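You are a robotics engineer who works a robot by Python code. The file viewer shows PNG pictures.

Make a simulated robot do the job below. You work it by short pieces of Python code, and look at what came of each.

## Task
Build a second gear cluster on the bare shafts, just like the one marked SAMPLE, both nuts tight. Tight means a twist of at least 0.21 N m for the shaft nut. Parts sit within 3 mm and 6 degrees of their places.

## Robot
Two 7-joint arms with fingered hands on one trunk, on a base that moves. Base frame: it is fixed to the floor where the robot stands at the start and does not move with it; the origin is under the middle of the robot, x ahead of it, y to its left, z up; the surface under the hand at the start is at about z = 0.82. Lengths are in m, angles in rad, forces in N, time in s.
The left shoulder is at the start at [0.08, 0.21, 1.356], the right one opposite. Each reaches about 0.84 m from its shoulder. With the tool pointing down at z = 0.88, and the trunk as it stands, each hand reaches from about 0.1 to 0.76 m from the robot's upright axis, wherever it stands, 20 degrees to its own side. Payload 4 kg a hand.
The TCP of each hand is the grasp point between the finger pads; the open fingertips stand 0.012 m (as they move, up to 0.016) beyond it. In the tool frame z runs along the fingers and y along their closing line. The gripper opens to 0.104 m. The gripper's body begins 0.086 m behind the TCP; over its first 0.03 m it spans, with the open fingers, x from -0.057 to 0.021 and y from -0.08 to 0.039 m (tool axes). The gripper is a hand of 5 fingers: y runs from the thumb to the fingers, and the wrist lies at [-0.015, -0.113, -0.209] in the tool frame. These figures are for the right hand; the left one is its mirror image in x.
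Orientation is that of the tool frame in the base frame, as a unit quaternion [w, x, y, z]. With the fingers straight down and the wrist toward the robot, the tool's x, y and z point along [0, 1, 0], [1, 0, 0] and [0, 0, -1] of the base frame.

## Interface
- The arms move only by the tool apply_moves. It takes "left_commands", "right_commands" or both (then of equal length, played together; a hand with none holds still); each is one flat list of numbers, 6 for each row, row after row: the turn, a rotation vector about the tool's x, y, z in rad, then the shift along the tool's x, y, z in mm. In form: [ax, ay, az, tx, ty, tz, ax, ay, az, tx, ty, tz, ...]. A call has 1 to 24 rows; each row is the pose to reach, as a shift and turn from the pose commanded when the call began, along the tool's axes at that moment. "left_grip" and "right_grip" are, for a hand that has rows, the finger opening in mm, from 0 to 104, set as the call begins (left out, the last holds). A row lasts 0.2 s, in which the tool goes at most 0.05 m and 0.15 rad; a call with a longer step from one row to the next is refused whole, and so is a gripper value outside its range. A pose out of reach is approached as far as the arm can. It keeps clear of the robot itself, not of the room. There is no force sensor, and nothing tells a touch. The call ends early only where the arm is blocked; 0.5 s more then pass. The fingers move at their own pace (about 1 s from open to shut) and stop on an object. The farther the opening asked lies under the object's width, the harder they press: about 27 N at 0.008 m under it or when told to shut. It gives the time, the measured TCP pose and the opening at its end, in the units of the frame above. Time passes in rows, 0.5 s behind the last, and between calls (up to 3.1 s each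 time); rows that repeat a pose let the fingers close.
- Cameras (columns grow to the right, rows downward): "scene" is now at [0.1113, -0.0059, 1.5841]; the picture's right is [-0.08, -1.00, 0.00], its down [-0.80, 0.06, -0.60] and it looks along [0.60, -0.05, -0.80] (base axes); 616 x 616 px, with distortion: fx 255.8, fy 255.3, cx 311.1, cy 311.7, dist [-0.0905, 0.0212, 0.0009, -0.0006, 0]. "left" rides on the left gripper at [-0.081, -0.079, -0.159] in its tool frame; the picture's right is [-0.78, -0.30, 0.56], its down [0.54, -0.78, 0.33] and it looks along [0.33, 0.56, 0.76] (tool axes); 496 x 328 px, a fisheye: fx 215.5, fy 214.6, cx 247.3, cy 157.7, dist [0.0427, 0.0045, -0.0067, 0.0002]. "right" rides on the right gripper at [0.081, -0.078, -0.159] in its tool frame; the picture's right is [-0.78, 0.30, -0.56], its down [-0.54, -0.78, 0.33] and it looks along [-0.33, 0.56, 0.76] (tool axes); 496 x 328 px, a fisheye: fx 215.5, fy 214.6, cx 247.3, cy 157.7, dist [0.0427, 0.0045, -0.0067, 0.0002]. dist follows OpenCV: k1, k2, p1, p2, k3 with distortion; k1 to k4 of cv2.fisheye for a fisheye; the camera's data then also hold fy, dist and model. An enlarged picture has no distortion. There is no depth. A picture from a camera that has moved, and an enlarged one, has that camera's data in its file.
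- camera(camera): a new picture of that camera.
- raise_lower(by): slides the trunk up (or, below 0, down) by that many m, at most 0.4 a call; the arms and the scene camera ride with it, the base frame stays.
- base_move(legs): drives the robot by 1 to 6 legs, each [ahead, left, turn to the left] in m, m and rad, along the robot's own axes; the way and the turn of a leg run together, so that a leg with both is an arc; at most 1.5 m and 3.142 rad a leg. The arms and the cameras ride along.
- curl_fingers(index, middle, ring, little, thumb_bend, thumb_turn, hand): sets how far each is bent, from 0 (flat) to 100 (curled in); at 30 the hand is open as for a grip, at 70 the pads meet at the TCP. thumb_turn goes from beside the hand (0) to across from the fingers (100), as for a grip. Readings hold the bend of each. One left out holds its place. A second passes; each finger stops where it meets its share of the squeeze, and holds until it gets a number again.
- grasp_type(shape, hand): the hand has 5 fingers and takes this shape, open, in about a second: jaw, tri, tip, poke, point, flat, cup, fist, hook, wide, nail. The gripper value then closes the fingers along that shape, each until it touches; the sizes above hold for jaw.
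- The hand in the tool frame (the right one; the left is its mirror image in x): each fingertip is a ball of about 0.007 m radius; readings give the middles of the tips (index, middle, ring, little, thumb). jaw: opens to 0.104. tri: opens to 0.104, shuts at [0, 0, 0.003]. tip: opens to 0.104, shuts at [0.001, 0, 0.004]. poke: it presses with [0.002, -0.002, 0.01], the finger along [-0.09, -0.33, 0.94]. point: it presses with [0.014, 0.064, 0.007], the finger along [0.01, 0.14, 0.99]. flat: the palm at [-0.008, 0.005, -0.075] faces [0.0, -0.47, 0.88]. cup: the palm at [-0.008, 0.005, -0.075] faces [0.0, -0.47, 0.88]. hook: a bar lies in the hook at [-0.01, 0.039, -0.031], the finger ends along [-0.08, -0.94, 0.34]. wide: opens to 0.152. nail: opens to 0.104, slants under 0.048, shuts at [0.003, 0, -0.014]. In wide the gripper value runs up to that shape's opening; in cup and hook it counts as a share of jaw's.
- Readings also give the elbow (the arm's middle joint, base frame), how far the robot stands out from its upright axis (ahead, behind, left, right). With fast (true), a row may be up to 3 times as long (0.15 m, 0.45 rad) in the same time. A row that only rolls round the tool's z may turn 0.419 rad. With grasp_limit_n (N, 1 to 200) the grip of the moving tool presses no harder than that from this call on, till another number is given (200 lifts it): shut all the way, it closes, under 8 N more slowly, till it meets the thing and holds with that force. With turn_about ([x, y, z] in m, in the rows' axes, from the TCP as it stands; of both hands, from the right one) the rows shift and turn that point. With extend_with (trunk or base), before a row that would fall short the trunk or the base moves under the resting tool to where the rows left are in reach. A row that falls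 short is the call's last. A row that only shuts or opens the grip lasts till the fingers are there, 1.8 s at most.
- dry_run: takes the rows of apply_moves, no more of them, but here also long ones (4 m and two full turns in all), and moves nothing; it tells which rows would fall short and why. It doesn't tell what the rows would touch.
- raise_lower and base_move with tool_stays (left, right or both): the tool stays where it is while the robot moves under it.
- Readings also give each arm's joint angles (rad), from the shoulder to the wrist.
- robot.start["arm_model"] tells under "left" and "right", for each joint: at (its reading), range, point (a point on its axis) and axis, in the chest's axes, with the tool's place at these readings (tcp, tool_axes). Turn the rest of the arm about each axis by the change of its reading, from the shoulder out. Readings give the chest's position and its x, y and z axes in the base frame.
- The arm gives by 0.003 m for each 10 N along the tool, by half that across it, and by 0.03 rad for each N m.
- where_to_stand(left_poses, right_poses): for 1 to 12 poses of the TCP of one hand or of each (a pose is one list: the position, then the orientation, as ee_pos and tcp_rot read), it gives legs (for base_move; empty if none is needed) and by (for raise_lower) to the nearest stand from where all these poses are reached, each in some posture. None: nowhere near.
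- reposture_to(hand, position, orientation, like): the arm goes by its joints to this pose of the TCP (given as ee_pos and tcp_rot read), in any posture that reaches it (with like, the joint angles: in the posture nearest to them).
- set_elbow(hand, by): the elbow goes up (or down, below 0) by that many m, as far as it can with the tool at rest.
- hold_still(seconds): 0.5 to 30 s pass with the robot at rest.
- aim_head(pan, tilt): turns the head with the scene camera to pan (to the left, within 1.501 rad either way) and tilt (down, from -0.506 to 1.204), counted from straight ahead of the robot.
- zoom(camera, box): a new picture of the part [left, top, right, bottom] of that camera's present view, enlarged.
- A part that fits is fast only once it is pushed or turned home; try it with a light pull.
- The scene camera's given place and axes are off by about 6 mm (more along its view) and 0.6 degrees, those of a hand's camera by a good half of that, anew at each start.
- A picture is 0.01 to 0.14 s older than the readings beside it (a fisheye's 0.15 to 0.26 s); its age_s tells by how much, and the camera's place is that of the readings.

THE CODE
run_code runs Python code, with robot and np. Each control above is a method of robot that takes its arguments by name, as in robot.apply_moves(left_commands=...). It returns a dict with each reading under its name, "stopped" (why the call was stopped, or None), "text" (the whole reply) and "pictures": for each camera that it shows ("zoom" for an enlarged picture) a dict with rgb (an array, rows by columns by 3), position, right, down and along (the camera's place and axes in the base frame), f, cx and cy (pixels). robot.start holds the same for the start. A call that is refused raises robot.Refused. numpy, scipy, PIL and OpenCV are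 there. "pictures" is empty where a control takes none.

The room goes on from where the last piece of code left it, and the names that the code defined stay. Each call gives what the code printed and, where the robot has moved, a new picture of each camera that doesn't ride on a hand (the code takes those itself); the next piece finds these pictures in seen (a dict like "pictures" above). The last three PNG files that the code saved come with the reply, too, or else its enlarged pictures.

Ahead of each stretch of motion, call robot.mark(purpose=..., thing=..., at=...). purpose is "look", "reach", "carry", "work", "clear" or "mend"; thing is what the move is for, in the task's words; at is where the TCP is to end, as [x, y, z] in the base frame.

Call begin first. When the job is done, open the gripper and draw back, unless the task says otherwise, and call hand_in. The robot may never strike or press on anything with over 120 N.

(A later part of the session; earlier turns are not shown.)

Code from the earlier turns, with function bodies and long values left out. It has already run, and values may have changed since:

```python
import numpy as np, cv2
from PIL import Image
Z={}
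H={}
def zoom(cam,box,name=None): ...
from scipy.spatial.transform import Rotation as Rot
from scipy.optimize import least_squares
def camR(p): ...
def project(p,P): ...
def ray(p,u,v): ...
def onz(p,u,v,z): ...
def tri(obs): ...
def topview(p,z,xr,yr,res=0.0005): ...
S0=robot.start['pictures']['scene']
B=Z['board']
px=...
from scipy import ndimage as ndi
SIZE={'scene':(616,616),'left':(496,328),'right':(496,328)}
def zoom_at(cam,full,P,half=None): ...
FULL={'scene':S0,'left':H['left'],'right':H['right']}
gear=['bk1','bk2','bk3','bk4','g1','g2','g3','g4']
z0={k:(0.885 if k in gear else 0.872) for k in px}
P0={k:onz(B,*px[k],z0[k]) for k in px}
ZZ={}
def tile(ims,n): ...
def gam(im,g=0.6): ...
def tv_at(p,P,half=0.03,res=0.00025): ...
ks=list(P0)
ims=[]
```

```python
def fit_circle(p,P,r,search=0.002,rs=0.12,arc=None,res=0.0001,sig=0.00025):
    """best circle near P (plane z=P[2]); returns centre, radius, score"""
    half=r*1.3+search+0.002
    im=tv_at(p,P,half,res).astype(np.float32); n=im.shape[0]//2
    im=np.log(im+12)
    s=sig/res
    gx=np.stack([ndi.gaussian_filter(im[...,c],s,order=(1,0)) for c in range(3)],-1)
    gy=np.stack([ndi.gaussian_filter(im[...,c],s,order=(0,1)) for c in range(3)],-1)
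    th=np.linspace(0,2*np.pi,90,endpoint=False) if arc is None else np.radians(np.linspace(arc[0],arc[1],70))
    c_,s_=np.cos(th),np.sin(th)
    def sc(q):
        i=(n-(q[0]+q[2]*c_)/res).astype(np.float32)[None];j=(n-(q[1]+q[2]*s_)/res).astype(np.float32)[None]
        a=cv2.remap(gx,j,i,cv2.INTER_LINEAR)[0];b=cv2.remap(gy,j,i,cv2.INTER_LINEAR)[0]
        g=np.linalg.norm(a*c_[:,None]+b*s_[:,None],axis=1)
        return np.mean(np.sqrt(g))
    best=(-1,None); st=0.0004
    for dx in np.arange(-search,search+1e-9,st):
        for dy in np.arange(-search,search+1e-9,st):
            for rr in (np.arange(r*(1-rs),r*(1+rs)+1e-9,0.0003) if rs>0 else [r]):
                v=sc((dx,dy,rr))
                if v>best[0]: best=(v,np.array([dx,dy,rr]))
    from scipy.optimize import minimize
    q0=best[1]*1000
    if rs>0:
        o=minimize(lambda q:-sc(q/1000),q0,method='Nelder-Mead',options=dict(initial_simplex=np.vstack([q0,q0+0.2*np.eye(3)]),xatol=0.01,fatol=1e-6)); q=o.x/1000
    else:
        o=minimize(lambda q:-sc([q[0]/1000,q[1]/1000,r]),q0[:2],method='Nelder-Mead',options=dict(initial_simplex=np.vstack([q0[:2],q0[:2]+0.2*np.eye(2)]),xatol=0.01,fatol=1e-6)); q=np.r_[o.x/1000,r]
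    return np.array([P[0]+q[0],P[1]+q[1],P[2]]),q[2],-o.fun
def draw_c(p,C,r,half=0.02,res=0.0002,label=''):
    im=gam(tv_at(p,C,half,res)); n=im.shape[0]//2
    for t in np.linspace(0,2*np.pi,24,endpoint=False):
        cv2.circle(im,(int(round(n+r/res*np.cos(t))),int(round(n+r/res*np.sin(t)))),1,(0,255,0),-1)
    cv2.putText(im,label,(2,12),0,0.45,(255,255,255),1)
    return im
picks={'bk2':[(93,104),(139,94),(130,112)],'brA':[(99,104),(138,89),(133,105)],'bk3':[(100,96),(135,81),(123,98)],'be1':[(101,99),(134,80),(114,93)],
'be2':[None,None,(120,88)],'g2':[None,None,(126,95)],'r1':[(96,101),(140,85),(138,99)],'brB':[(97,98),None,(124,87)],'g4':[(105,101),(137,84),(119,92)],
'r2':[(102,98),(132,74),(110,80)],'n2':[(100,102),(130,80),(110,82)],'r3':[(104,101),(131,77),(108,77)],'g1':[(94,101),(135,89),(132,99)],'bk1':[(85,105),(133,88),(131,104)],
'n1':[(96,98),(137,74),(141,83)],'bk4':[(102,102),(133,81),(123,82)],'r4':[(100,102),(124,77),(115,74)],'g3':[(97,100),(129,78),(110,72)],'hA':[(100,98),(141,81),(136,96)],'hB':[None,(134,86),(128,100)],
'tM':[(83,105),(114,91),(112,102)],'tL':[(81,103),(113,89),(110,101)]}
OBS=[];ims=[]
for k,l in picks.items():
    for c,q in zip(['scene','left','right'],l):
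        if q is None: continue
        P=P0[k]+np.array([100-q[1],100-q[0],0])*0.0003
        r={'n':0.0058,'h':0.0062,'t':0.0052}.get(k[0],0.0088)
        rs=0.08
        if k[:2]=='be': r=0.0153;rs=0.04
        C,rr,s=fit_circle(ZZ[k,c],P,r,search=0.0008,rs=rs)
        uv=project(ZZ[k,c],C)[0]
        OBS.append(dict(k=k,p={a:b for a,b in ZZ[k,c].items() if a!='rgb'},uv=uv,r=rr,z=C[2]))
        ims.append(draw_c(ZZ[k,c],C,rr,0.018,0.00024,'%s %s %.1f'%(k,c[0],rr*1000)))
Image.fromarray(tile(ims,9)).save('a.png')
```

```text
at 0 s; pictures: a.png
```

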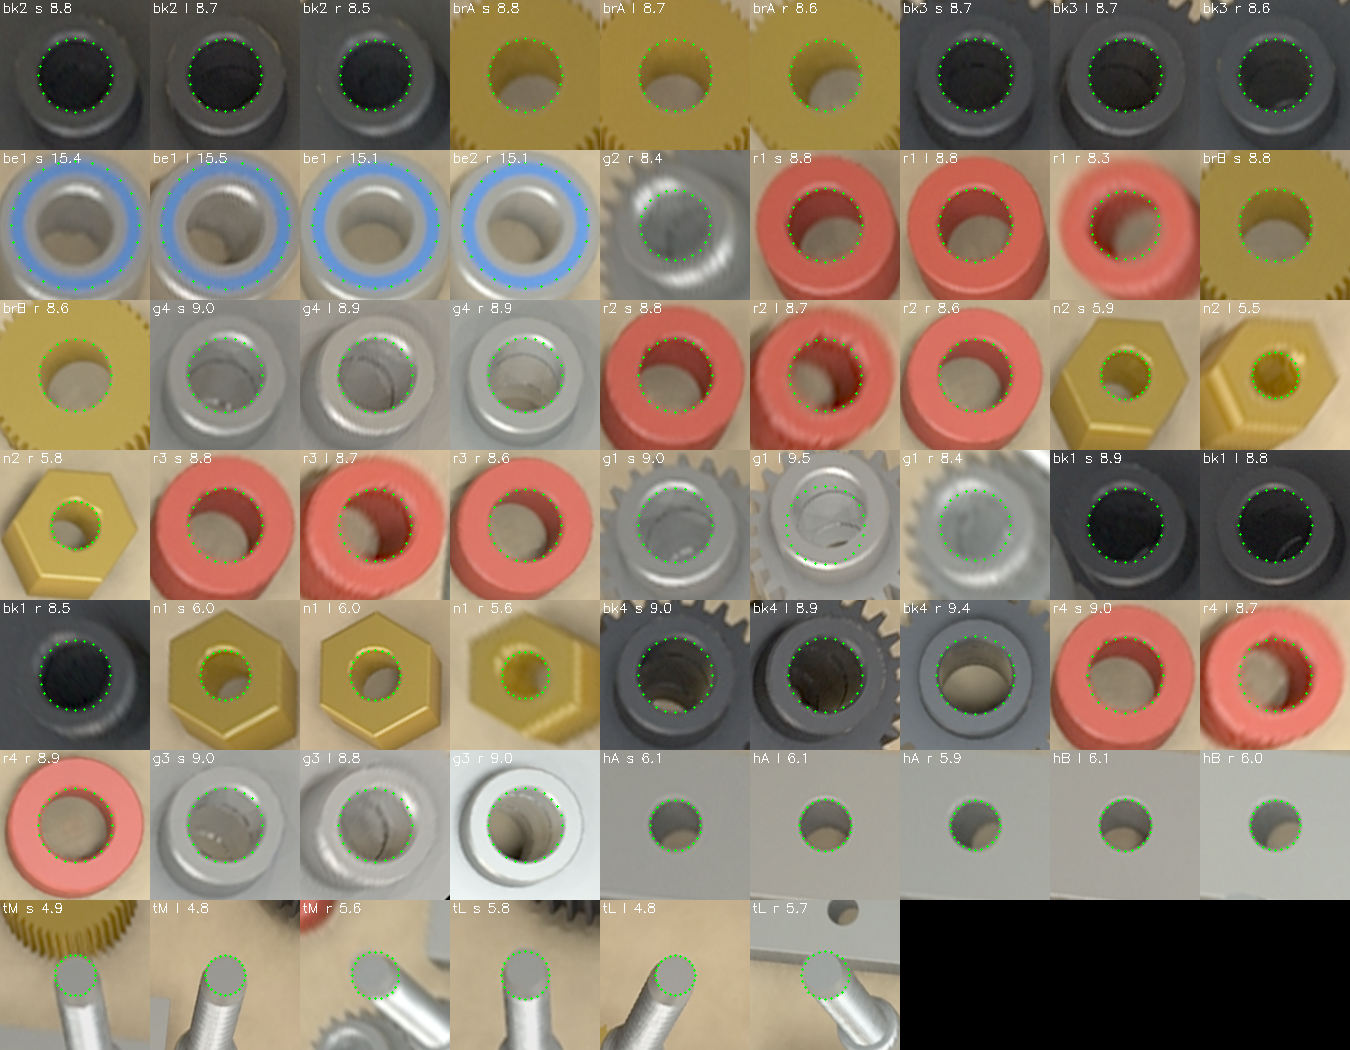

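```python
for o in OBS:
    if o['k'][0]=='t':
        c=o['p']['cam']; q=picks[o['k']][['scene','left','right'].index(c)]
        P=P0[o['k']]+np.array([100-q[1],100-q[0],0])*0.0003
        C,rr,s=fit_circle(ZZ[o['k'],c],P,0.0047,search=0.0008,rs=0)
        o['uv']=project(ZZ[o['k'],c],C)[0]
OBS=[o for o in OBS if not (o['k']=='g1' and o['p']['cam']=='left')]
CAL={c:np.zeros(6) for c in SIZE}
def corr(p,cal=None):
    """picture dict with the mount correction applied (in camera axes)"""
    if p.get('corr'): return p
    d=(cal or CAL)[p['cam']]; R=camR(p)
    U,_,Vt=np.linalg.svd(R); R=U@Vt
    R2=R@Rot.from_rotvec(d[3:]).as_matrix()
    q=dict(p); q['position']=p['position']+R@d[:3]; q['right'],q['down'],q['along']=R2.T; q['corr']=True
    return q
def grp(k):
    if k in gear: return 'gear'
    if k[:2] in('be','br'): return k[:2]
    return k[0]
PTS={k:P0[k].copy() for k in P0}
def bundle(OBS,extra=None,verbose=True):
    ks=sorted({o['k'] for o in OBS}); gs=sorted({grp(k) for k in ks}); cams=list(SIZE)
    x0=np.r_[np.concatenate([CAL[c] for c in cams]),np.concatenate([PTS[k][:2] for k in ks]),[np.mean([PTS[k][2] for k in ks if grp(k)==g]) for g in gs]]
    def un(x):
        cal={c:x[6*i:6*i+6] for i,c in enumerate(cams)}
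        zs=dict(zip(gs,x[18+2*len(ks):]))
        pts={k:np.r_[x[18+2*i:20+2*i],zs[grp(k)]] for i,k in enumerate(ks)}
        return cal,pts
    def err(o,cal,pts):
        p=corr(o['p'],cal); d=ray(p,*o['uv']); v=pts[o['k']]-p['position']
        return np.cross(d,v)*1000
    def f(x):
        cal,pts=un(x); r=[err(o,cal,pts)/o.get('s',0.3) for o in OBS]
        r.append(cal['scene']/[.003,.003,.006,.006,.006,.006])
        for c in('left','right'): r.append(cal[c]/[.0018,.0018,.0035,.0035,.0035,.0035])
        if extra: r.append(extra(cal,pts))
        return np.concatenate(r)
    s=least_squares(f,x0,x_scale=0.001,loss='soft_l1',f_scale=2)
    cal,pts=un(s.x)
    es=[(o['k'],o['p']['cam'][0],round(float(np.linalg.norm(err(o,cal,pts))),2)) for o in OBS]
    if verbose:
        for c in cal: print(c,cal[c][:3]*1000,np.degrees(cal[c][3:]))
        print('rms',np.sqrt(np.mean([e[2]**2 for e in es])),sorted(es,key=lambda e:-e[2])[:8])
    cov=np.linalg.inv(s.jac.T@s.jac); sd=np.sqrt(np.diag(cov))*1000
    if verbose: print('sd',sd[:20],sd[-len(gs):])
    return cal,pts
cal,pts=bundle(OBS)
CAL.update(cal);PTS.update(pts)
for k in PTS: print(k,PTS[k])
print(np.linalg.norm(PTS['tM']-PTS['tL']),np.linalg.norm(PTS['hA']-PTS['hB']))
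```

```text
scene [ 2.2939 -0.849   7.6156] [ 0.0546  0.3301 -0.1785]
left [0.3258 1.859  1.7432] [-0.3682 -0.1797 -0.0452]
right [ 0.9324 -0.9728 -2.897 ] [-0.3661  0.3144  0.124 ]
rms 0.18407809691191362 [('tM', 'r', 0.91), ('tM', 's', 0.51), ('bk4', 'r', 0.3), ('tL', 'r', 0.28), ('r2', 's', 0.25), ('tM', 'l', 0.24), ('r2', 'l', 0.23), ('tL', 'l', 0.23)]
sd [1.7748 1.7107 3.8378 2.0172 2.3168 2.1541 1.5216 1.6066 2.6202 2.2811 1.9348 2.1583 1.649  1.3819 2.7712 2.2264 2.0725 2.2382 5.5109 2.6166] [6.3988 6.3608 6.1333 6.3266 6.3193 6.3513 4.388 ]
bk2 [0.8224 0.2132 0.8759]
brA [0.8019 0.1172 0.8591]
bk3 [0.8056 0.0052 0.8759]
be1 [ 0.7949 -0.1553  0.8615]
be2 [ 0.7532 -0.3194  0.8615]
g2 [0.7857 0.3615 0.8759]
r1 [0.7494 0.2459 0.8589]
brB [ 0.7042 -0.0206  0.8591]
g4 [ 0.6918 -0.1637  0.8759]
r2 [ 0.6975 -0.2545  0.8589]
n2 [ 0.6433 -0.2642  0.8613]
r3 [ 0.6426 -0.3309  0.8589]
g1 [0.6692 0.2056 0.8759]
bk1 [0.6508 0.3427 0.8759]
n1 [0.5661 0.2589 0.8613]
bk4 [ 0.5435 -0.1139  0.8759]
r4 [ 0.5483 -0.1951  0.8589]
g3 [ 0.5245 -0.278   0.8759]
hA [0.7346 0.1601 0.859 ]
hB [0.7279 0.097  0.859 ]
tM [0.6037 0.0828 1.0391]
tL [0.5987 0.0195 1.0391]
0.06345628272881827 0.06353971132327454
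at 0 s; pictures: none, as the robot has not moved
```

```python
def ring_scan(p,C,zs,rs,arc=None):
    """edge score of coaxial circles (z,r) about C in picture p"""
    p=corr(p); im=np.log(p['rgb'].astype(np.float32)+12)
    gx=np.stack([ndi.gaussian_filter(im[...,c],0.8,order=(0,1)) for c in range(3)],-1)
    gy=np.stack([ndi.gaussian_filter(im[...,c],0.8,order=(1,0)) for c in range(3)],-1)
    a0=np.arctan2(*(p['position']-C)[[1,0]])
    th=a0+np.radians(np.linspace(*(arc or (-70,70)),60))
    out=np.zeros((len(zs),len(rs)))
    for i,z in enumerate(zs):
        for j,r in enumerate(rs):
            uv=project(p,np.c_[C[0]+r*np.cos(th),C[1]+r*np.sin(th),np.full(60,z)]).astype(np.float32)
            t=np.gradient(uv,axis=0); t/=np.linalg.norm(t,axis=1)[:,None]
            a=cv2.remap(gx,uv[None,:,0],uv[None,:,1],cv2.INTER_LINEAR)[0];b=cv2.remap(gy,uv[None,:,0],uv[None,:,1],cv2.INTER_LINEAR)[0]
            out[i,j]=np.linalg.norm((a*t[:,1:]-b*t[:,:1]).mean(0))
    return out
def sideview(p,C,w=0.05,z0=-0.035,z1=0.02,res=0.0002,off=0.0):
    """resample onto the vertical plane through C (shifted by off toward the camera) that faces the camera"""
    p=corr(p); n=(p['position']-C)*[1,1,0]; n/=np.linalg.norm(n); t=np.cross([0,0,1],n)
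    a=np.arange(-w,w,res); z=np.arange(z1,z0,-res); A,Zg=np.meshgrid(a,z)
    P=C+off*n+A[...,None]*t+Zg[...,None]*[0,0,1]
    uv=project(p,P.reshape(-1,3)).reshape(A.shape+(2,)).astype(np.float32)
    return cv2.remap(p['rgb'],uv[...,0],uv[...,1],cv2.INTER_CUBIC)
def polar(p,C,r0,r1,n=1440,res=0.0001):
    p=corr(p); th=np.linspace(0,2*np.pi,n,endpoint=False); r=np.arange(r0,r1,res); T,R=np.meshgrid(th,r)
    P=np.stack([C[0]+R*np.cos(T),C[1]+R*np.sin(T),np.full(R.shape,C[2])],-1)
    uv=project(p,P.reshape(-1,3)).reshape(R.shape+(2,)).astype(np.float32)
    return cv2.remap(p['rgb'],uv[...,0],uv[...,1],cv2.INTER_CUBIC)
ims=[]
for k in gear+['brA']:
    c={'g2':'right','bk1':'left','g3':'right','bk4':'right','g4':'right'}.get(k,'scene')
    im=gam(tv_at(corr(ZZ[k,c]),PTS[k]-[0,0,0.0075 if k in gear else 0],0.05,0.00025)); 
    for r in (20,30,40): cv2.circle(im,(200,200),r*4,(0,255,0),1)
    cv2.putText(im,k,(2,14),0,0.6,(255,255,255),1); ims.append(im)
Image.fromarray(tile(ims,3)).save('a.png')
ims=[]
for k,c,off in [('r1','scene',0.016),('be1','scene',0.018),('brA','scene',0.021),('bk3','scene',0.014),('g4','left',0.014),('n1','scene',0.014),('g1','scene',0.014),('bk3','scene',0.03),('g4','left',0.042)]:
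    im=gam(sideview(ZZ[k,c],PTS[k],0.02,-0.035,0.005,0.0001,off))
    for z in range(0,40,5): cv2.line(im,(190,z*10),(210,z*10),(0,255,0),1)
    cv2.putText(im,k,(2,14),0,0.6,(255,255,255),1); ims.append(im)
Image.fromarray(tile(ims,3)).save('b.png')
ims=[]
for k in ['tM','tL']:
  for p in [dict(Z['mid'],cam='scene'),dict(Z['Lmid'],cam='left'),dict(Z['Rmid'],cam='right')]:
    im=gam(sideview(p,PTS[k],0.02,-0.2,0.015,0.0002))
    for z in range(0,21): cv2.line(im,(95,75+z*50),(105,75+z*50),(0,255,0),1)
    for d in (-8,8): cv2.line(im,(100+d*5,500),(100+d*5,560),(255,0,0),1)
    ims.append(im)
Image.fromarray(tile(ims,6)).save('c.png')
```

```text
at 0 s; pictures: a.png, b.png, c.png
```

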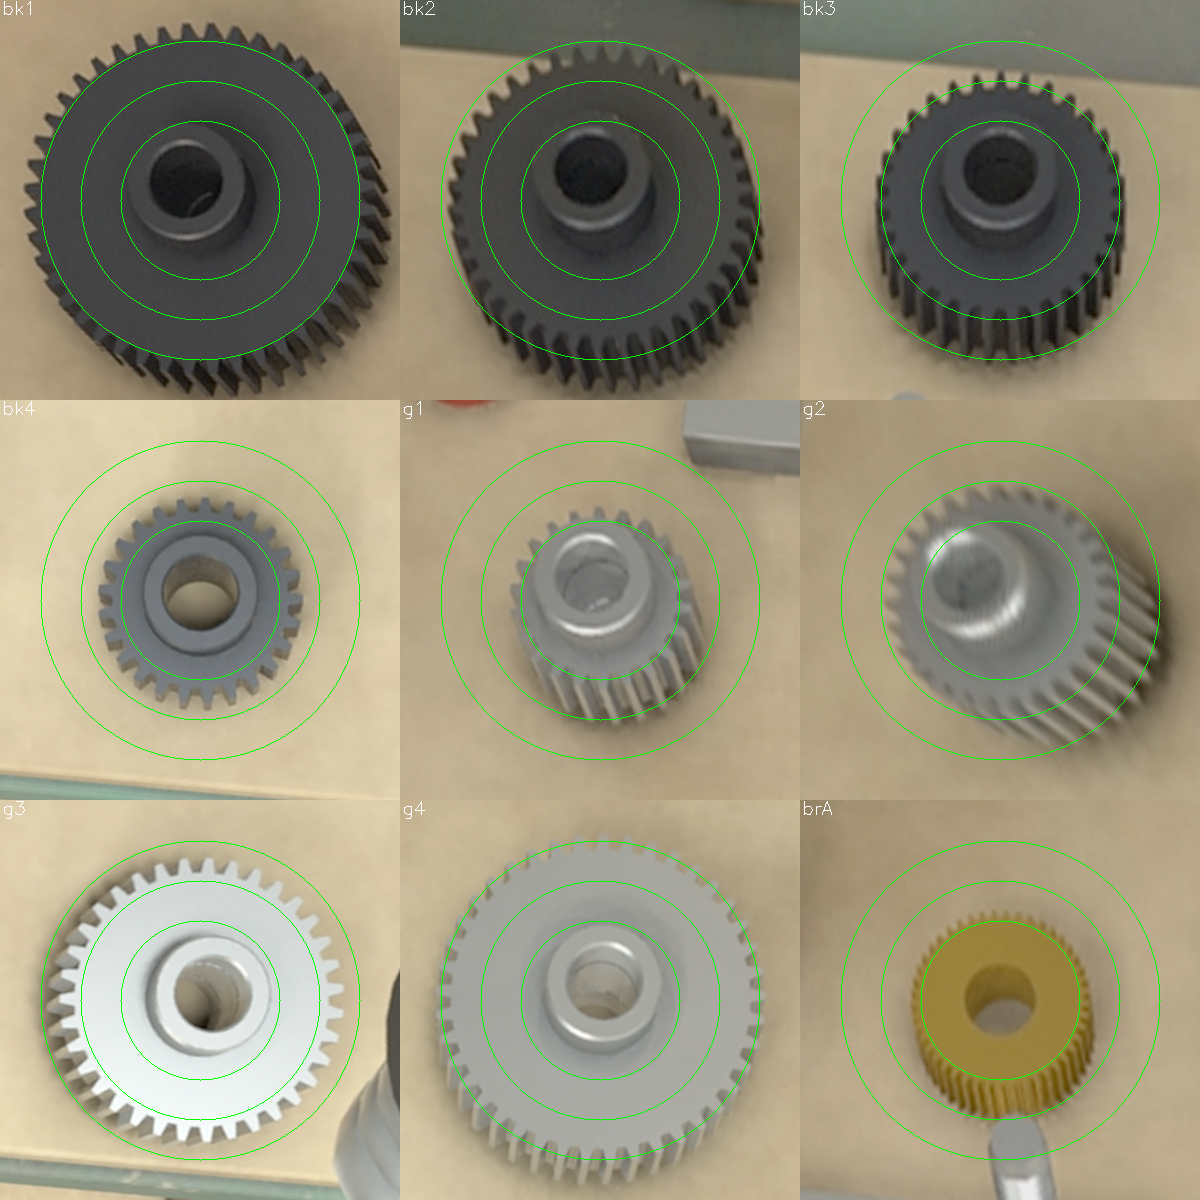

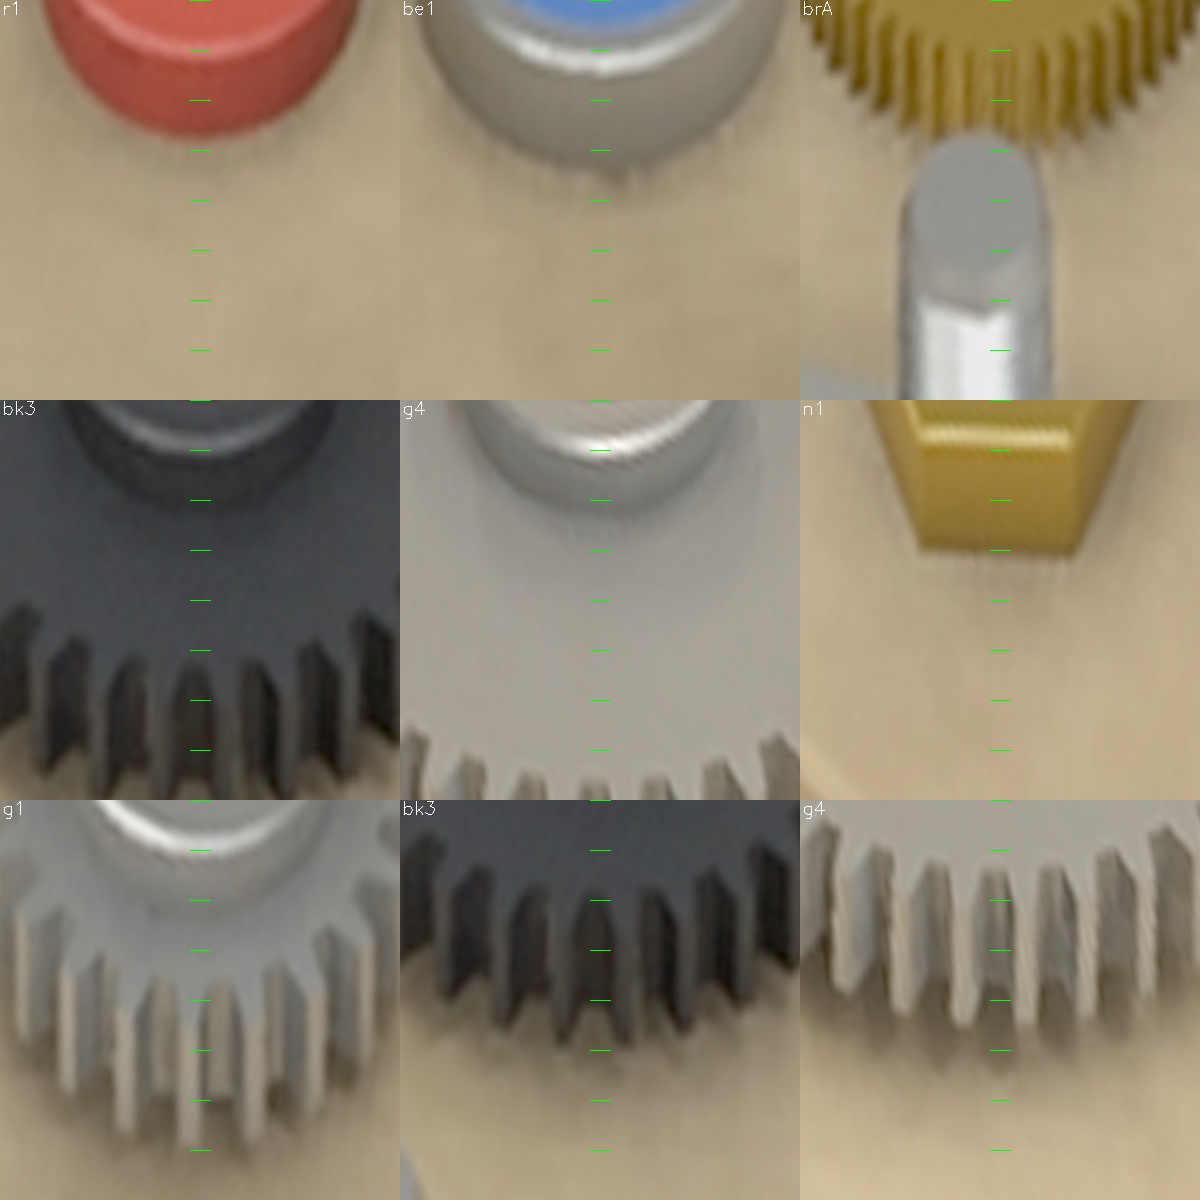

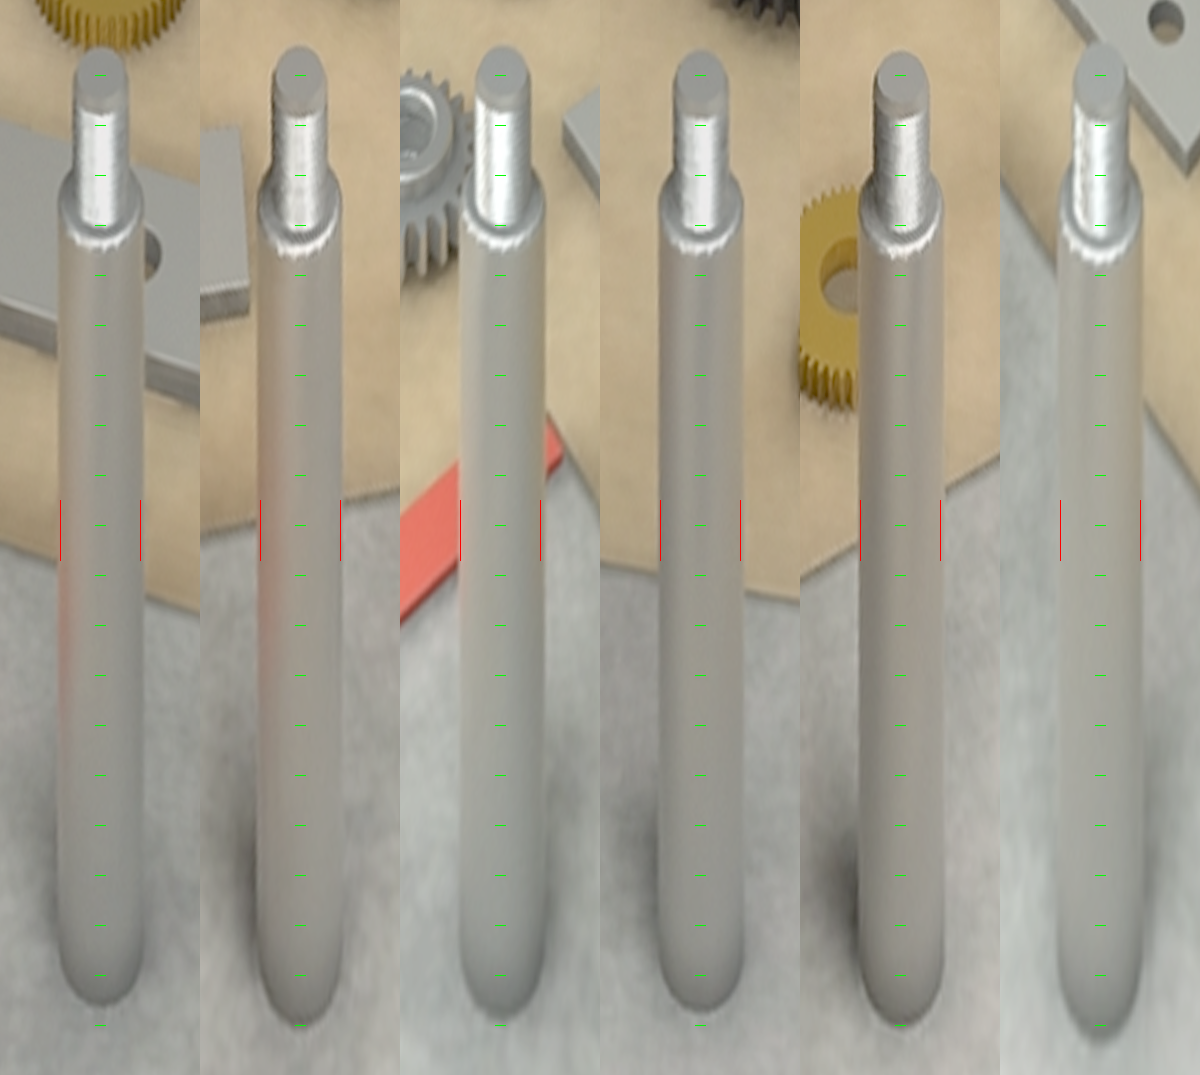

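```python
def teeth(p,C,rt,Ns=range(18,56),arc=None):
    pol=np.log(polar(p,C,rt-0.0028,rt-0.0006).astype(float).mean(2)+12).mean(0)
    th=np.linspace(0,2*np.pi,len(pol),endpoint=False)
    pol=pol-ndi.gaussian_filter1d(pol,40,mode='wrap')
    a0=np.arctan2(*(C-corr(p)['position'])[[1,0]])
    w=np.clip(np.cos(th-a0)+0.3,0,None)
    F={N:np.sum(w*pol*np.exp(1j*N*th))/w.sum() for N in Ns}
    return F
RT={'bk1':.0445,'bk2':.0385,'bk3':.032,'bk4':.0257,'g1':.0227,'g2':.029,'g3':.0355,'g4':.0415}
for k in gear:
    for c in SIZE:
        if (k,c) in ZZ:
            F=teeth(ZZ[k,c],PTS[k]-[0,0,0.007],RT[k]); o=sorted(F,key=lambda N:-abs(F[N]))[:3]
            print(k,c,[(N,round(abs(F[N]),3)) for N in o])
S0c=corr(dict(S0,cam='scene')); HLc=corr(dict(H['left'],cam='left')); HRc=corr(dict(H['right'],cam='right'))
print('shelf corner',tri([(S0c,351,222),(HRc,278,54)]))
print('sample box top front',tri([(corr(dict(Z['samp'],cam='scene')),511,455),(corr(dict(Z['Rmid'],cam='right')),449,95)]))
print('sample box bottom',onz(corr(dict(Z['samp'],cam='scene')),495,555,0.84),onz(corr(dict(Z['samp'],cam='scene')),198,548,0.84))
print('bench front',onz(S0c,200,355,0.84),onz(S0c,400,358,0.84))
print('base front',onz(S0c,308,461,0.3),onz(S0c,308,461,0.2))
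print('lower shelf',[onz(S0c,308,v,z) for v,z in [(378,.6),(398,.35),(409,.1)]])
print('sample nut',tri([(corr(dict(Z['s2'],cam='scene')),329,62),(corr(dict(Z['s3'],cam='left')),171,104)]))
a=zoom('scene',[140,250,240,350]); b=zoom('scene',[335,210,435,310])
Image.fromarray(gam(np.hstack([a['rgb'],b['rgb']]),0.7)).save('a.png')
a=zoom('left',[130,90,310,270]); b=zoom('right',[186,90,366,270])
Image.fromarray(gam(np.hstack([a['rgb'],b['rgb']]),0.7)).resize((1488,744)).save('b.png')
```

```text
bk1 scene [(43, np.float64(0.135)), (42, np.float64(0.133)), (44, np.float64(0.118))]
bk1 left [(43, np.float64(0.24)), (44, np.float64(0.232)), (45, np.float64(0.152))]
bk1 right [(43, np.float64(0.221)), (44, np.float64(0.203)), (42, np.float64(0.137))]
bk2 scene [(37, np.float64(0.195)), (36, np.float64(0.153)), (38, np.float64(0.15))]
bk2 left [(37, np.float64(0.176)), (38, np.float64(0.135)), (36, np.float64(0.129))]
bk2 right [(37, np.float64(0.206)), (36, np.float64(0.174)), (38, np.float64(0.156))]
bk3 scene [(30, np.float64(0.254)), (31, np.float64(0.235)), (29, np.float64(0.161))]
bk3 left [(30, np.float64(0.239)), (31, np.float64(0.189)), (29, np.float64(0.177))]
bk3 right [(30, np.float64(0.231)), (31, np.float64(0.198)), (29, np.float64(0.162))]
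bk4 scene [(24, np.float64(0.249)), (25, np.float64(0.208)), (23, np.float64(0.193))]
bk4 left [(24, np.float64(0.228)), (23, np.float64(0.203)), (25, np.float64(0.166))]
bk4 right [(24, np.float64(0.043)), (25, np.float64(0.038)), (21, np.float64(0.033))]
g1 scene [(21, np.float64(0.069)), (20, np.float64(0.057)), (22, np.float64(0.056))]
g1 left [(21, np.float64(0.054)), (20, np.float64(0.053)), (22, np.float64(0.041))]
g1 right [(21, np.float64(0.064)), (22, np.float64(0.053)), (20, np.float64(0.047))]
g2 scene [(23, np.float64(0.032)), (24, np.float64(0.029)), (22, np.float64(0.028))]
g2 left [(18, np.float64(0.023)), (22, np.float64(0.019)), (27, np.float64(0.019))]
g2 right [(27, np.float64(0.075)), (28, np.float64(0.062)), (26, np.float64(0.058))]
g3 scene [(33, np.float64(0.04)), (35, np.float64(0.034)), (32, np.float64(0.029))]
g3 left [(34, np.float64(0.05)), (19, np.float64(0.049)), (18, np.float64(0.047))]
g3 right [(35, np.float64(0.124)), (36, np.float64(0.09)), (34, np.float64(0.06))]
g4 scene [(39, np.float64(0.035)), (42, np.float64(0.021)), (40, np.float64(0.021))]
g4 left [(39, np.float64(0.044)), (41, np.float64(0.029)), (42, np.float64(0.026))]
g4 right [(41, np.float64(0.036)), (42, np.float64(0.035)), (39, np.float64(0.019))]
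shelf corner (array([ 0.6865, -0.1592,  1.1938]), [np.float64(0.31), np.float64(0.31)])
sample box top front (array([0.8316, 0.0867, 0.9857]), [np.float64(1.65), np.float64(1.65)])
sample box bottom [0.8972 0.1185 0.84  ] [0.9191 0.3289 0.84  ]
bench front [0.5176 0.3166 0.84  ] [ 0.4599 -0.3276  0.84  ]
base front [ 0.2449 -0.0136  0.3   ] [ 0.255 -0.014  0.2  ]
lower shelf [array([ 0.514 , -0.0335,  0.6   ]), array([ 0.5135, -0.0327,  0.35  ]), array([ 0.5311, -0.0331,  0.1   ])]
sample nut (array([0.9945, 0.1853, 1.1193]), [np.float64(0.2), np.float64(0.2)])
at 0 s; pictures: a.png, b.png
```

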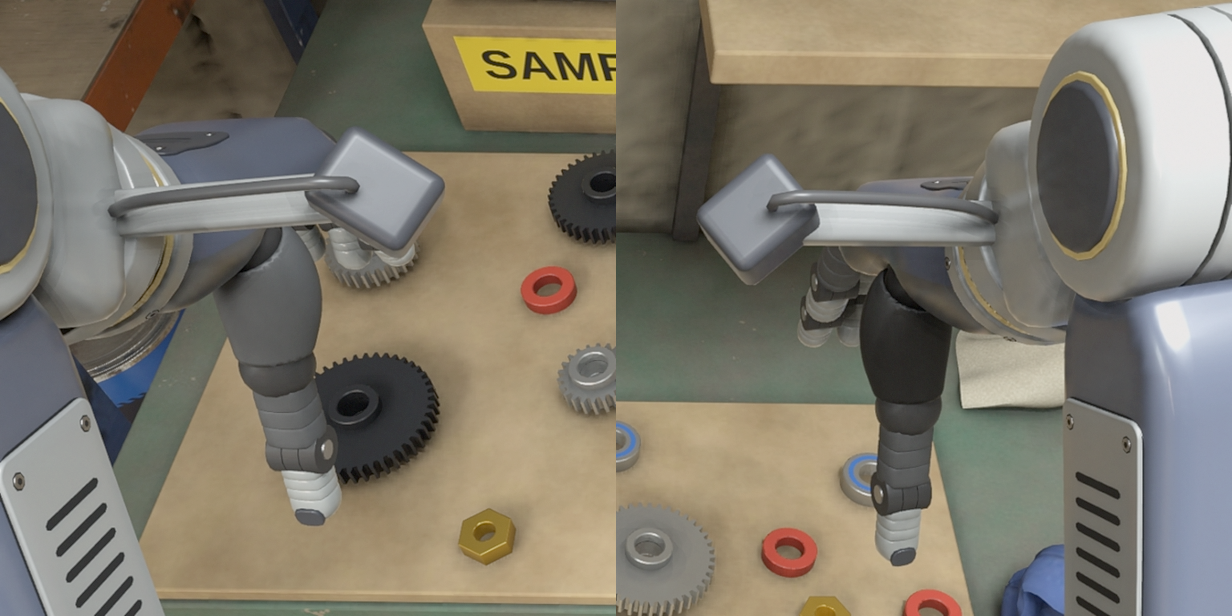

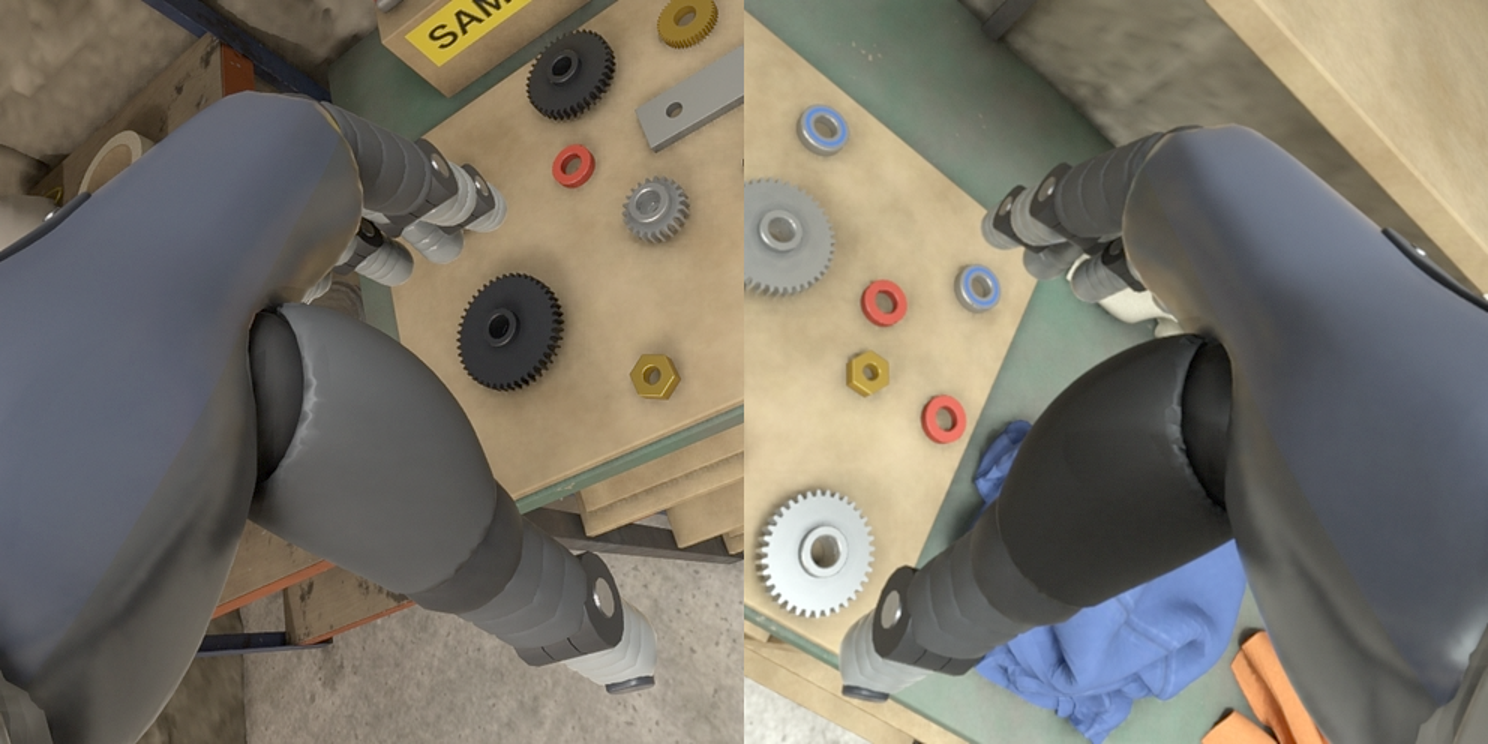

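```python
AM=robot.start['arm_model']
def q2R(q): return Rot.from_quat([q[1],q[2],q[3],q[0]]).as_matrix()
def R2q(R):
    x,y,z,w=Rot.from_matrix(R).as_quat(); return [w,x,y,z]
RD=np.array([[0,1,0],[1,0,0],[0,0,-1.]]).T
def Rdown(yaw): return Rot.from_euler('z',yaw,degrees=True).as_matrix()@RD
def yaw_of(R): return np.degrees(np.arctan2(R[1,1],R[0,1]))
def rod(a,t):
    K=np.array([[0,-a[2],a[1]],[a[2],0,-a[0]],[-a[1],a[0],0]]); return np.eye(3)+np.sin(t)*K+(1-np.cos(t))*K@K
_AM={h:dict(at=np.array(AM[h]['at']),pt=np.array(AM[h]['point']),ax=np.array([np.array(a)/np.linalg.norm(a) for a in AM[h]['axis']]),tcp=np.array(AM[h]['tcp']),R=Rot.from_matrix(np.array(AM[h]['tool_axes']).T).as_matrix(),lim=np.array(AM[h]['range'])) for h in AM}
def fk(h,q):
    m=_AM[h]; R=np.eye(3);t=np.zeros(3);ps=[];ax=[]
    for i in range(7):
        ps.append(R@m['pt'][i]+t); ax.append(R@m['ax'][i])
        Ri=rod(m['ax'][i],q[i]-m['at'][i]); t=R@(m['pt'][i]-Ri@m['pt'][i])+t; R=R@Ri
    return R@m['tcp']+t,R@m['R'],np.array(ps),np.array(ax)
def ik(h,p,R,chest,q0=None,it=60,qb=None):
    m=_AM[h]; q=(m['at'] if q0 is None else np.array(q0)).copy(); p=np.array(p)-chest
    for _ in range(it):
        x,Rc,ps,ax=fk(h,q); e=np.r_[p-x,0.3*Rot.from_matrix(R@Rc.T).as_rotvec()]
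        if np.linalg.norm(e)<2e-4: break
        J=np.vstack([np.cross(ax,x-ps).T,0.3*ax.T])
        w=np.ones(7); near=np.minimum(q-m['lim'][:,0],m['lim'][:,1]-q); w=np.clip(near/0.3,0.03,1)
        Jw=J*w; dq=w*(Jw.T@np.linalg.solve(Jw@Jw.T+1e-4*np.eye(6),e)); dq*=min(1,0.3/np.abs(dq).max())
        q=np.clip(q+dq,m['lim'][:,0]+0.005,m['lim'][:,1]-0.005)
    return q,np.linalg.norm(e),ps[3]+chest,ps[5]+chest
def hand_spheres(h,w=0.06):
    L=[]
    def cap(a,b,r,n=4):
        for s in np.linspace(0,1,n): L.append(np.r_[np.array(a)*(1-s)+np.array(b)*s,r])
    for x in(0.006,-0.018,-0.042): cap([x,0.025,-0.088],[x*0.6-0.007,-0.05,-0.13],0.018)
    cap([-0.015,-0.06,-0.138],[-0.015,-0.113,-0.209],0.042); L.append(np.array([-0.015,-0.113,-0.209,0.055]))
    cap([0.02,-0.085,-0.168],[0.085,-0.084,-0.167],0.012); L.append(np.array([0.084,-0.083,-0.166,0.02]))
    for x in(0.006,-0.011):
        cap([x,0.03,-0.08],[x,0.03+w*0.3,-0.035],0.01); cap([x,0.03+w*0.3,-0.035],[x,w/2+0.007,0.007],0.008)
    for x in(-0.028,-0.044): cap([x,0.025,-0.075],[x,0.028,-0.028],0.01); cap([x,0.028,-0.028],[x,0.0,-0.028],0.008,3)
    cap([0.002,-0.035,-0.095],[0,-0.035-w*0.15,-0.045],0.015); cap([0,-0.035-w*0.15,-0.04],[0,-w/2-0.007,0.007],0.009)
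    L=np.array(L)
    if h=='left': L[:,0]*=-1
    return L
BY=np.radians(-4.7); RB=Rot.from_euler('z',BY).as_matrix()
def boxd(P,c0,lo,hi):
    X=(P-c0)@RB; d=np.maximum(np.maximum(lo-X,X-hi),0); return np.linalg.norm(d,axis=1)
def cyld(P,c,r,z0,z1):
    a=np.maximum(np.hypot(P[:,0]-c[0],P[:,1]-c[1])-r,0); b=np.maximum(np.maximum(z0-P[:,2],P[:,2]-z1),0); return np.hypot(a,b)
def robot_spheres(h,p,R,elbow=None,w=0.06):
    S=hand_spheres(h,w); P=np.array(p)+S[:,:3]@R.T; r=S[:,3]
    if elbow is not None:
        wr=np.array(p)+R@np.array([0.015 if h=='left' else -0.015,-0.113,-0.209])
        s=np.linspace(0,1,8)[:,None]; P=np.vstack([P,wr*(1-s)+elbow*s]); r=np.r_[r,np.linspace(0.045,0.058,8)]
    return P,r
def clearance(h,p,R,elbow=None,w=0.06,skip=()):
    P,r=robot_spheres(h,p,R,elbow,w)
    d={'shelf':boxd(P,np.array([0.6865,-0.159,1.194]),np.array([0,-0.8,-0.025]),np.array([0.4,0,0.0])),
       'sample':boxd(P,np.array([0.897,0.1185,0.84]),np.array([0,0,0]),np.array([0.15,0.215,0.3]))}
    for k in('tM','tL'):
        if k not in skip: d[k]=cyld(P,PTS[k],0.0085,0.8,PTS[k][2])
    return {k:round(float((v-r).min()*1000)) for k,v in d.items()}
chest=np.array([0.18,0.02,1.356])
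for h,k,yaws in [('left','g1',(-20,-35)),('left','bk1',(0,)),('left','brA',(-25,-45)),('left','bk2',(0,-20)),('left','g2',(0,15)),('left','r1',(0,-15)),('left','bk3',(-45,-60,-75)),('left','hA',(-5,-25)),('left','n1',(0,-30)),
                 ('right','be1',(0,20)),('right','be2',(0,-15)),('right','g3',(0,)),('right','g4',(0,15)),('right','brB',(30,50,70)),('right','bk4',(0,20)),('right','r4',(0,))]:
    for yw in yaws:
        p=PTS[k]+[0,0,0.004]; q,e,el,wr=ik(h,p,Rdown(yw),chest)
        print(h,k,yw,'err %.4f'%e,q.round(2),el.round(3),clearance(h,p,Rdown(yw),el))
for h,k in [('left','tM'),('left','tL'),('right','tM'),('right','tL')]:
    for dz in(0.03,-0.06):
        p=PTS[k]+[0,0,dz]; q,e,el,wr=ik(h,p,Rdown(-4.7),chest); print(h,k,dz,'err %.4f'%e,q.round(2),el.round(3),clearance(h,p,Rdown(-4.7),el))
```

```text
left g1 -20 err 0.0000 [-0.12  0.11  0.23  1.5   0.29 -1.04 -0.54] [0.271 0.224 1.056] {'shelf': 339, 'sample': 175, 'tM': 55, 'tL': 112}
left g1 -35 err 0.0000 [-0.08  0.18  0.29  1.43  0.44 -1.18 -0.91] [0.292 0.221 1.058] {'shelf': 368, 'sample': 173, 'tM': 85, 'tL': 143}
left bk1 0 err 0.0000 [ 0.09  0.1   0.37  1.52  0.28 -1.04 -0.54] [0.27  0.224 1.056] {'shelf': 431, 'sample': 205, 'tM': 151, 'tL': 213}
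left brA -25 err 0.0000 [-0.17  0.6   0.11  0.83  0.22 -0.83 -0.48] [0.407 0.203 1.097] {'shelf': 254, 'sample': 38, 'tM': 55, 'tL': 80}
left brA -45 err 0.0002 [-0.1   0.7   0.15  0.66  0.45 -0.95 -1.01] [0.434 0.209 1.115] {'shelf': 289, 'sample': 30, 'tM': 58, 'tL': 101}
left bk2 0 err 0.0000 [-0.08  0.6   0.15  0.88 -0.05 -0.83 -0.05] [0.409 0.215 1.097] {'shelf': 297, 'sample': 24, 'tM': 93, 'tL': 150}
left bk2 -20 err 0.0000 [-0.01  0.65  0.19  0.8   0.25 -0.89 -0.63] [0.424 0.225 1.106] {'shelf': 326, 'sample': 23, 'tM': 109, 'tL': 156}
left g2 0 err 0.0000 [ 0.18  0.56  0.31  0.95  0.15 -0.92 -0.55] [0.4   0.249 1.093] {'shelf': 434, 'sample': 74, 'tM': 182, 'tL': 234}
left g2 15 err 0.0000 [ 0.12  0.53  0.28  1.   -0.07 -0.87 -0.12] [0.391 0.24  1.088] {'shelf': 418, 'sample': 78, 'tM': 168, 'tL': 223}
left r1 0 err 0.0000 [-0.06  0.34  0.2   1.19  0.03 -0.88 -0.17] [0.338 0.221 1.067] {'shelf': 331, 'sample': 99, 'tM': 72, 'tL': 129}
left r1 -15 err 0.0001 [-0.01  0.38  0.24  1.14  0.26 -0.95 -0.6 ] [0.35  0.224 1.071] {'shelf': 355, 'sample': 98, 'tM': 84, 'tL': 145}
left bk3 -45 err 0.0000 [-0.28  0.79  0.04  0.57  0.39 -0.83 -0.72] [0.448 0.173 1.132] {'shelf': 185, 'sample': 89, 'tM': 28, 'tL': 62}
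left bk3 -60 err 0.0000 [-0.25  0.92  0.09  0.35  0.53 -0.9  -1.13] [0.476 0.173 1.159] {'shelf': 210, 'sample': 79, 'tM': 47, 'tL': 66}
left bk3 -75 err 0.0070 [-0.21  1.09  0.13  0.04  0.6  -0.93 -1.49] [0.508 0.174 1.201] {'shelf': 232, 'sample': 51, 'tM': 73, 'tL': 85}
left hA -5 err 0.0000 [-0.21  0.3   0.11  1.24 -0.04 -0.89  0.01] [0.324 0.214 1.064] {'shelf': 263, 'sample': 107, 'tM': 12, 'tL': 50}
left hA -25 err 0.0000 [-0.14  0.34  0.17  1.18  0.27 -0.95 -0.57] [0.337 0.215 1.067] {'shelf': 298, 'sample': 106, 'tM': 13, 'tL': 74}
left n1 0 err 0.0001 [-0.11 -0.29  0.24  1.78  0.17 -0.87 -0.17] [0.154 0.236 1.074] {'shelf': 395, 'sample': 283, 'tM': 123, 'tL': 165}
left n1 -30 err 0.0000 [-0.07 -0.15  0.42  1.68  0.59 -1.15 -1.  ] [0.193 0.226 1.062] {'shelf': 448, 'sample': 283, 'tM': 128, 'tL': 192}
right be1 0 err 0.0001 [ 0.07  0.5  -0.2   0.98  0.01 -0.83  0.13] [ 0.383 -0.202  1.084] {'shelf': 40, 'sample': 245, 'tM': 160, 'tL': 117}
right be1 20 err 0.0000 [ 0.15  0.54 -0.2   0.92  0.37 -0.85 -0.45] [ 0.393 -0.214  1.09 ] {'shelf': 40, 'sample': 249, 'tM': 177, 'tL': 125}
right be2 0 err 0.0001 [ 0.39  0.43 -0.05  1.06  0.28 -0.9  -0.45] [ 0.357 -0.232  1.076] {'shelf': 45, 'sample': 400, 'tM': 297, 'tL': 236}
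right be2 -15 err 0.0000 [ 0.33  0.4  -0.06  1.11  0.03 -0.87 -0.02] [ 0.35  -0.223  1.073] {'shelf': 46, 'sample': 372, 'tM': 285, 'tL': 227}
right g3 0 err 0.0000 [ 0.45 -0.33  0.1   1.87  0.41 -1.   -0.66] [ 0.154 -0.137  1.079] {'shelf': 217, 'sample': 498, 'tM': 292, 'tL': 237}
right g4 0 err 0.0000 [ 0.14  0.14 -0.2   1.47 -0.02 -0.97  0.07] [ 0.28  -0.197  1.057] {'shelf': 78, 'sample': 308, 'tM': 134, 'tL': 72}
right g4 15 err 0.0000 [ 0.21  0.17 -0.18  1.44  0.24 -0.99 -0.35] [ 0.287 -0.2    1.057] {'shelf': 70, 'sample': 299, 'tM': 159, 'tL': 96}
right brB 30 err 0.0000 [-0.03  0.31 -0.33  1.23  0.24 -0.9  -0.23] [ 0.331 -0.194  1.065] {'shelf': 84, 'sample': 179, 'tM': 45, 'tL': -16}
right brB 50 err 0.0001 [ 0.03  0.39 -0.32  1.13  0.54 -0.99 -0.74] [ 0.353 -0.199  1.072] {'shelf': 59, 'sample': 179, 'tM': 86, 'tL': 23}
right brB 70 err 0.0000 [ 0.04  0.51 -0.32  0.97  0.75 -1.15 -1.16] [ 0.387 -0.202  1.086] {'shelf': 46, 'sample': 177, 'tM': 103, 'tL': 61}
right bk4 0 err 0.0000 [ 0.1  -0.36 -0.31  1.87 -0.25 -0.9   0.24] [ 0.134 -0.183  1.082] {'shelf': 213, 'sample': 370, 'tM': 154, 'tL': 104}
right bk4 20 err 0.0000 [ 0.16 -0.33 -0.2   1.86  0.17 -0.93 -0.4 ] [ 0.142 -0.175  1.079] {'shelf': 200, 'sample': 365, 'tM': 157, 'tL': 94}
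right r4 0 err 0.0000 [ 0.26 -0.35 -0.1   1.82  0.1  -0.84 -0.22] [ 0.139 -0.16   1.081] {'shelf': 210, 'sample': 420, 'tM': 210, 'tL': 158}
left tM 0.03 err 0.0000 [-0.32  0.26 -0.18  2.05 -0.21 -1.71  0.33] [0.314 0.215 1.061] {'shelf': 222, 'sample': 236, 'tM': 28, 'tL': 56}
left tM -0.06 err 0.0000 [-0.38  0.05 -0.11  1.91 -0.24 -1.36  0.38] [0.254 0.234 1.056] {'shelf': 220, 'sample': 236, 'tM': 12, 'tL': 43}
left tL 0.03 err 0.0000 [-0.43  0.35 -0.3   1.94 -0.27 -1.74  0.53] [0.338 0.2   1.069] {'shelf': 164, 'sample': 256, 'tM': 51, 'tL': 28}
left tL -0.06 err 0.0000 [-0.47  0.15 -0.23  1.8  -0.33 -1.42  0.59] [0.283 0.222 1.057] {'shelf': 186, 'sample': 256, 'tM': 3, 'tL': 11}
right tM 0.03 err 0.0000 [-0.47  0.55 -0.51  1.71 -0.3  -1.84  0.91] [ 0.388 -0.135  1.091] {'shelf': 190, 'sample': 237, 'tM': 28, 'tL': 51}
right tM -0.06 err 0.0000 [-0.44  0.37 -0.54  1.59 -0.36 -1.57  0.99] [ 0.346 -0.16   1.071] {'shelf': 213, 'sample': 237, 'tM': 12, 'tL': 3}
right tL 0.03 err 0.0000 [-0.32  0.41 -0.49  1.9  -0.31 -1.83  0.75] [ 0.358 -0.167  1.074] {'shelf': 133, 'sample': 258, 'tM': 56, 'tL': 28}
right tL -0.06 err 0.0001 [-0.28  0.2  -0.51  1.77 -0.39 -1.52  0.82] [ 0.302 -0.187  1.059] {'shelf': 163, 'sample': 258, 'tM': 43, 'tL': 12}
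at 0 s; pictures: none, as the robot has not moved
```

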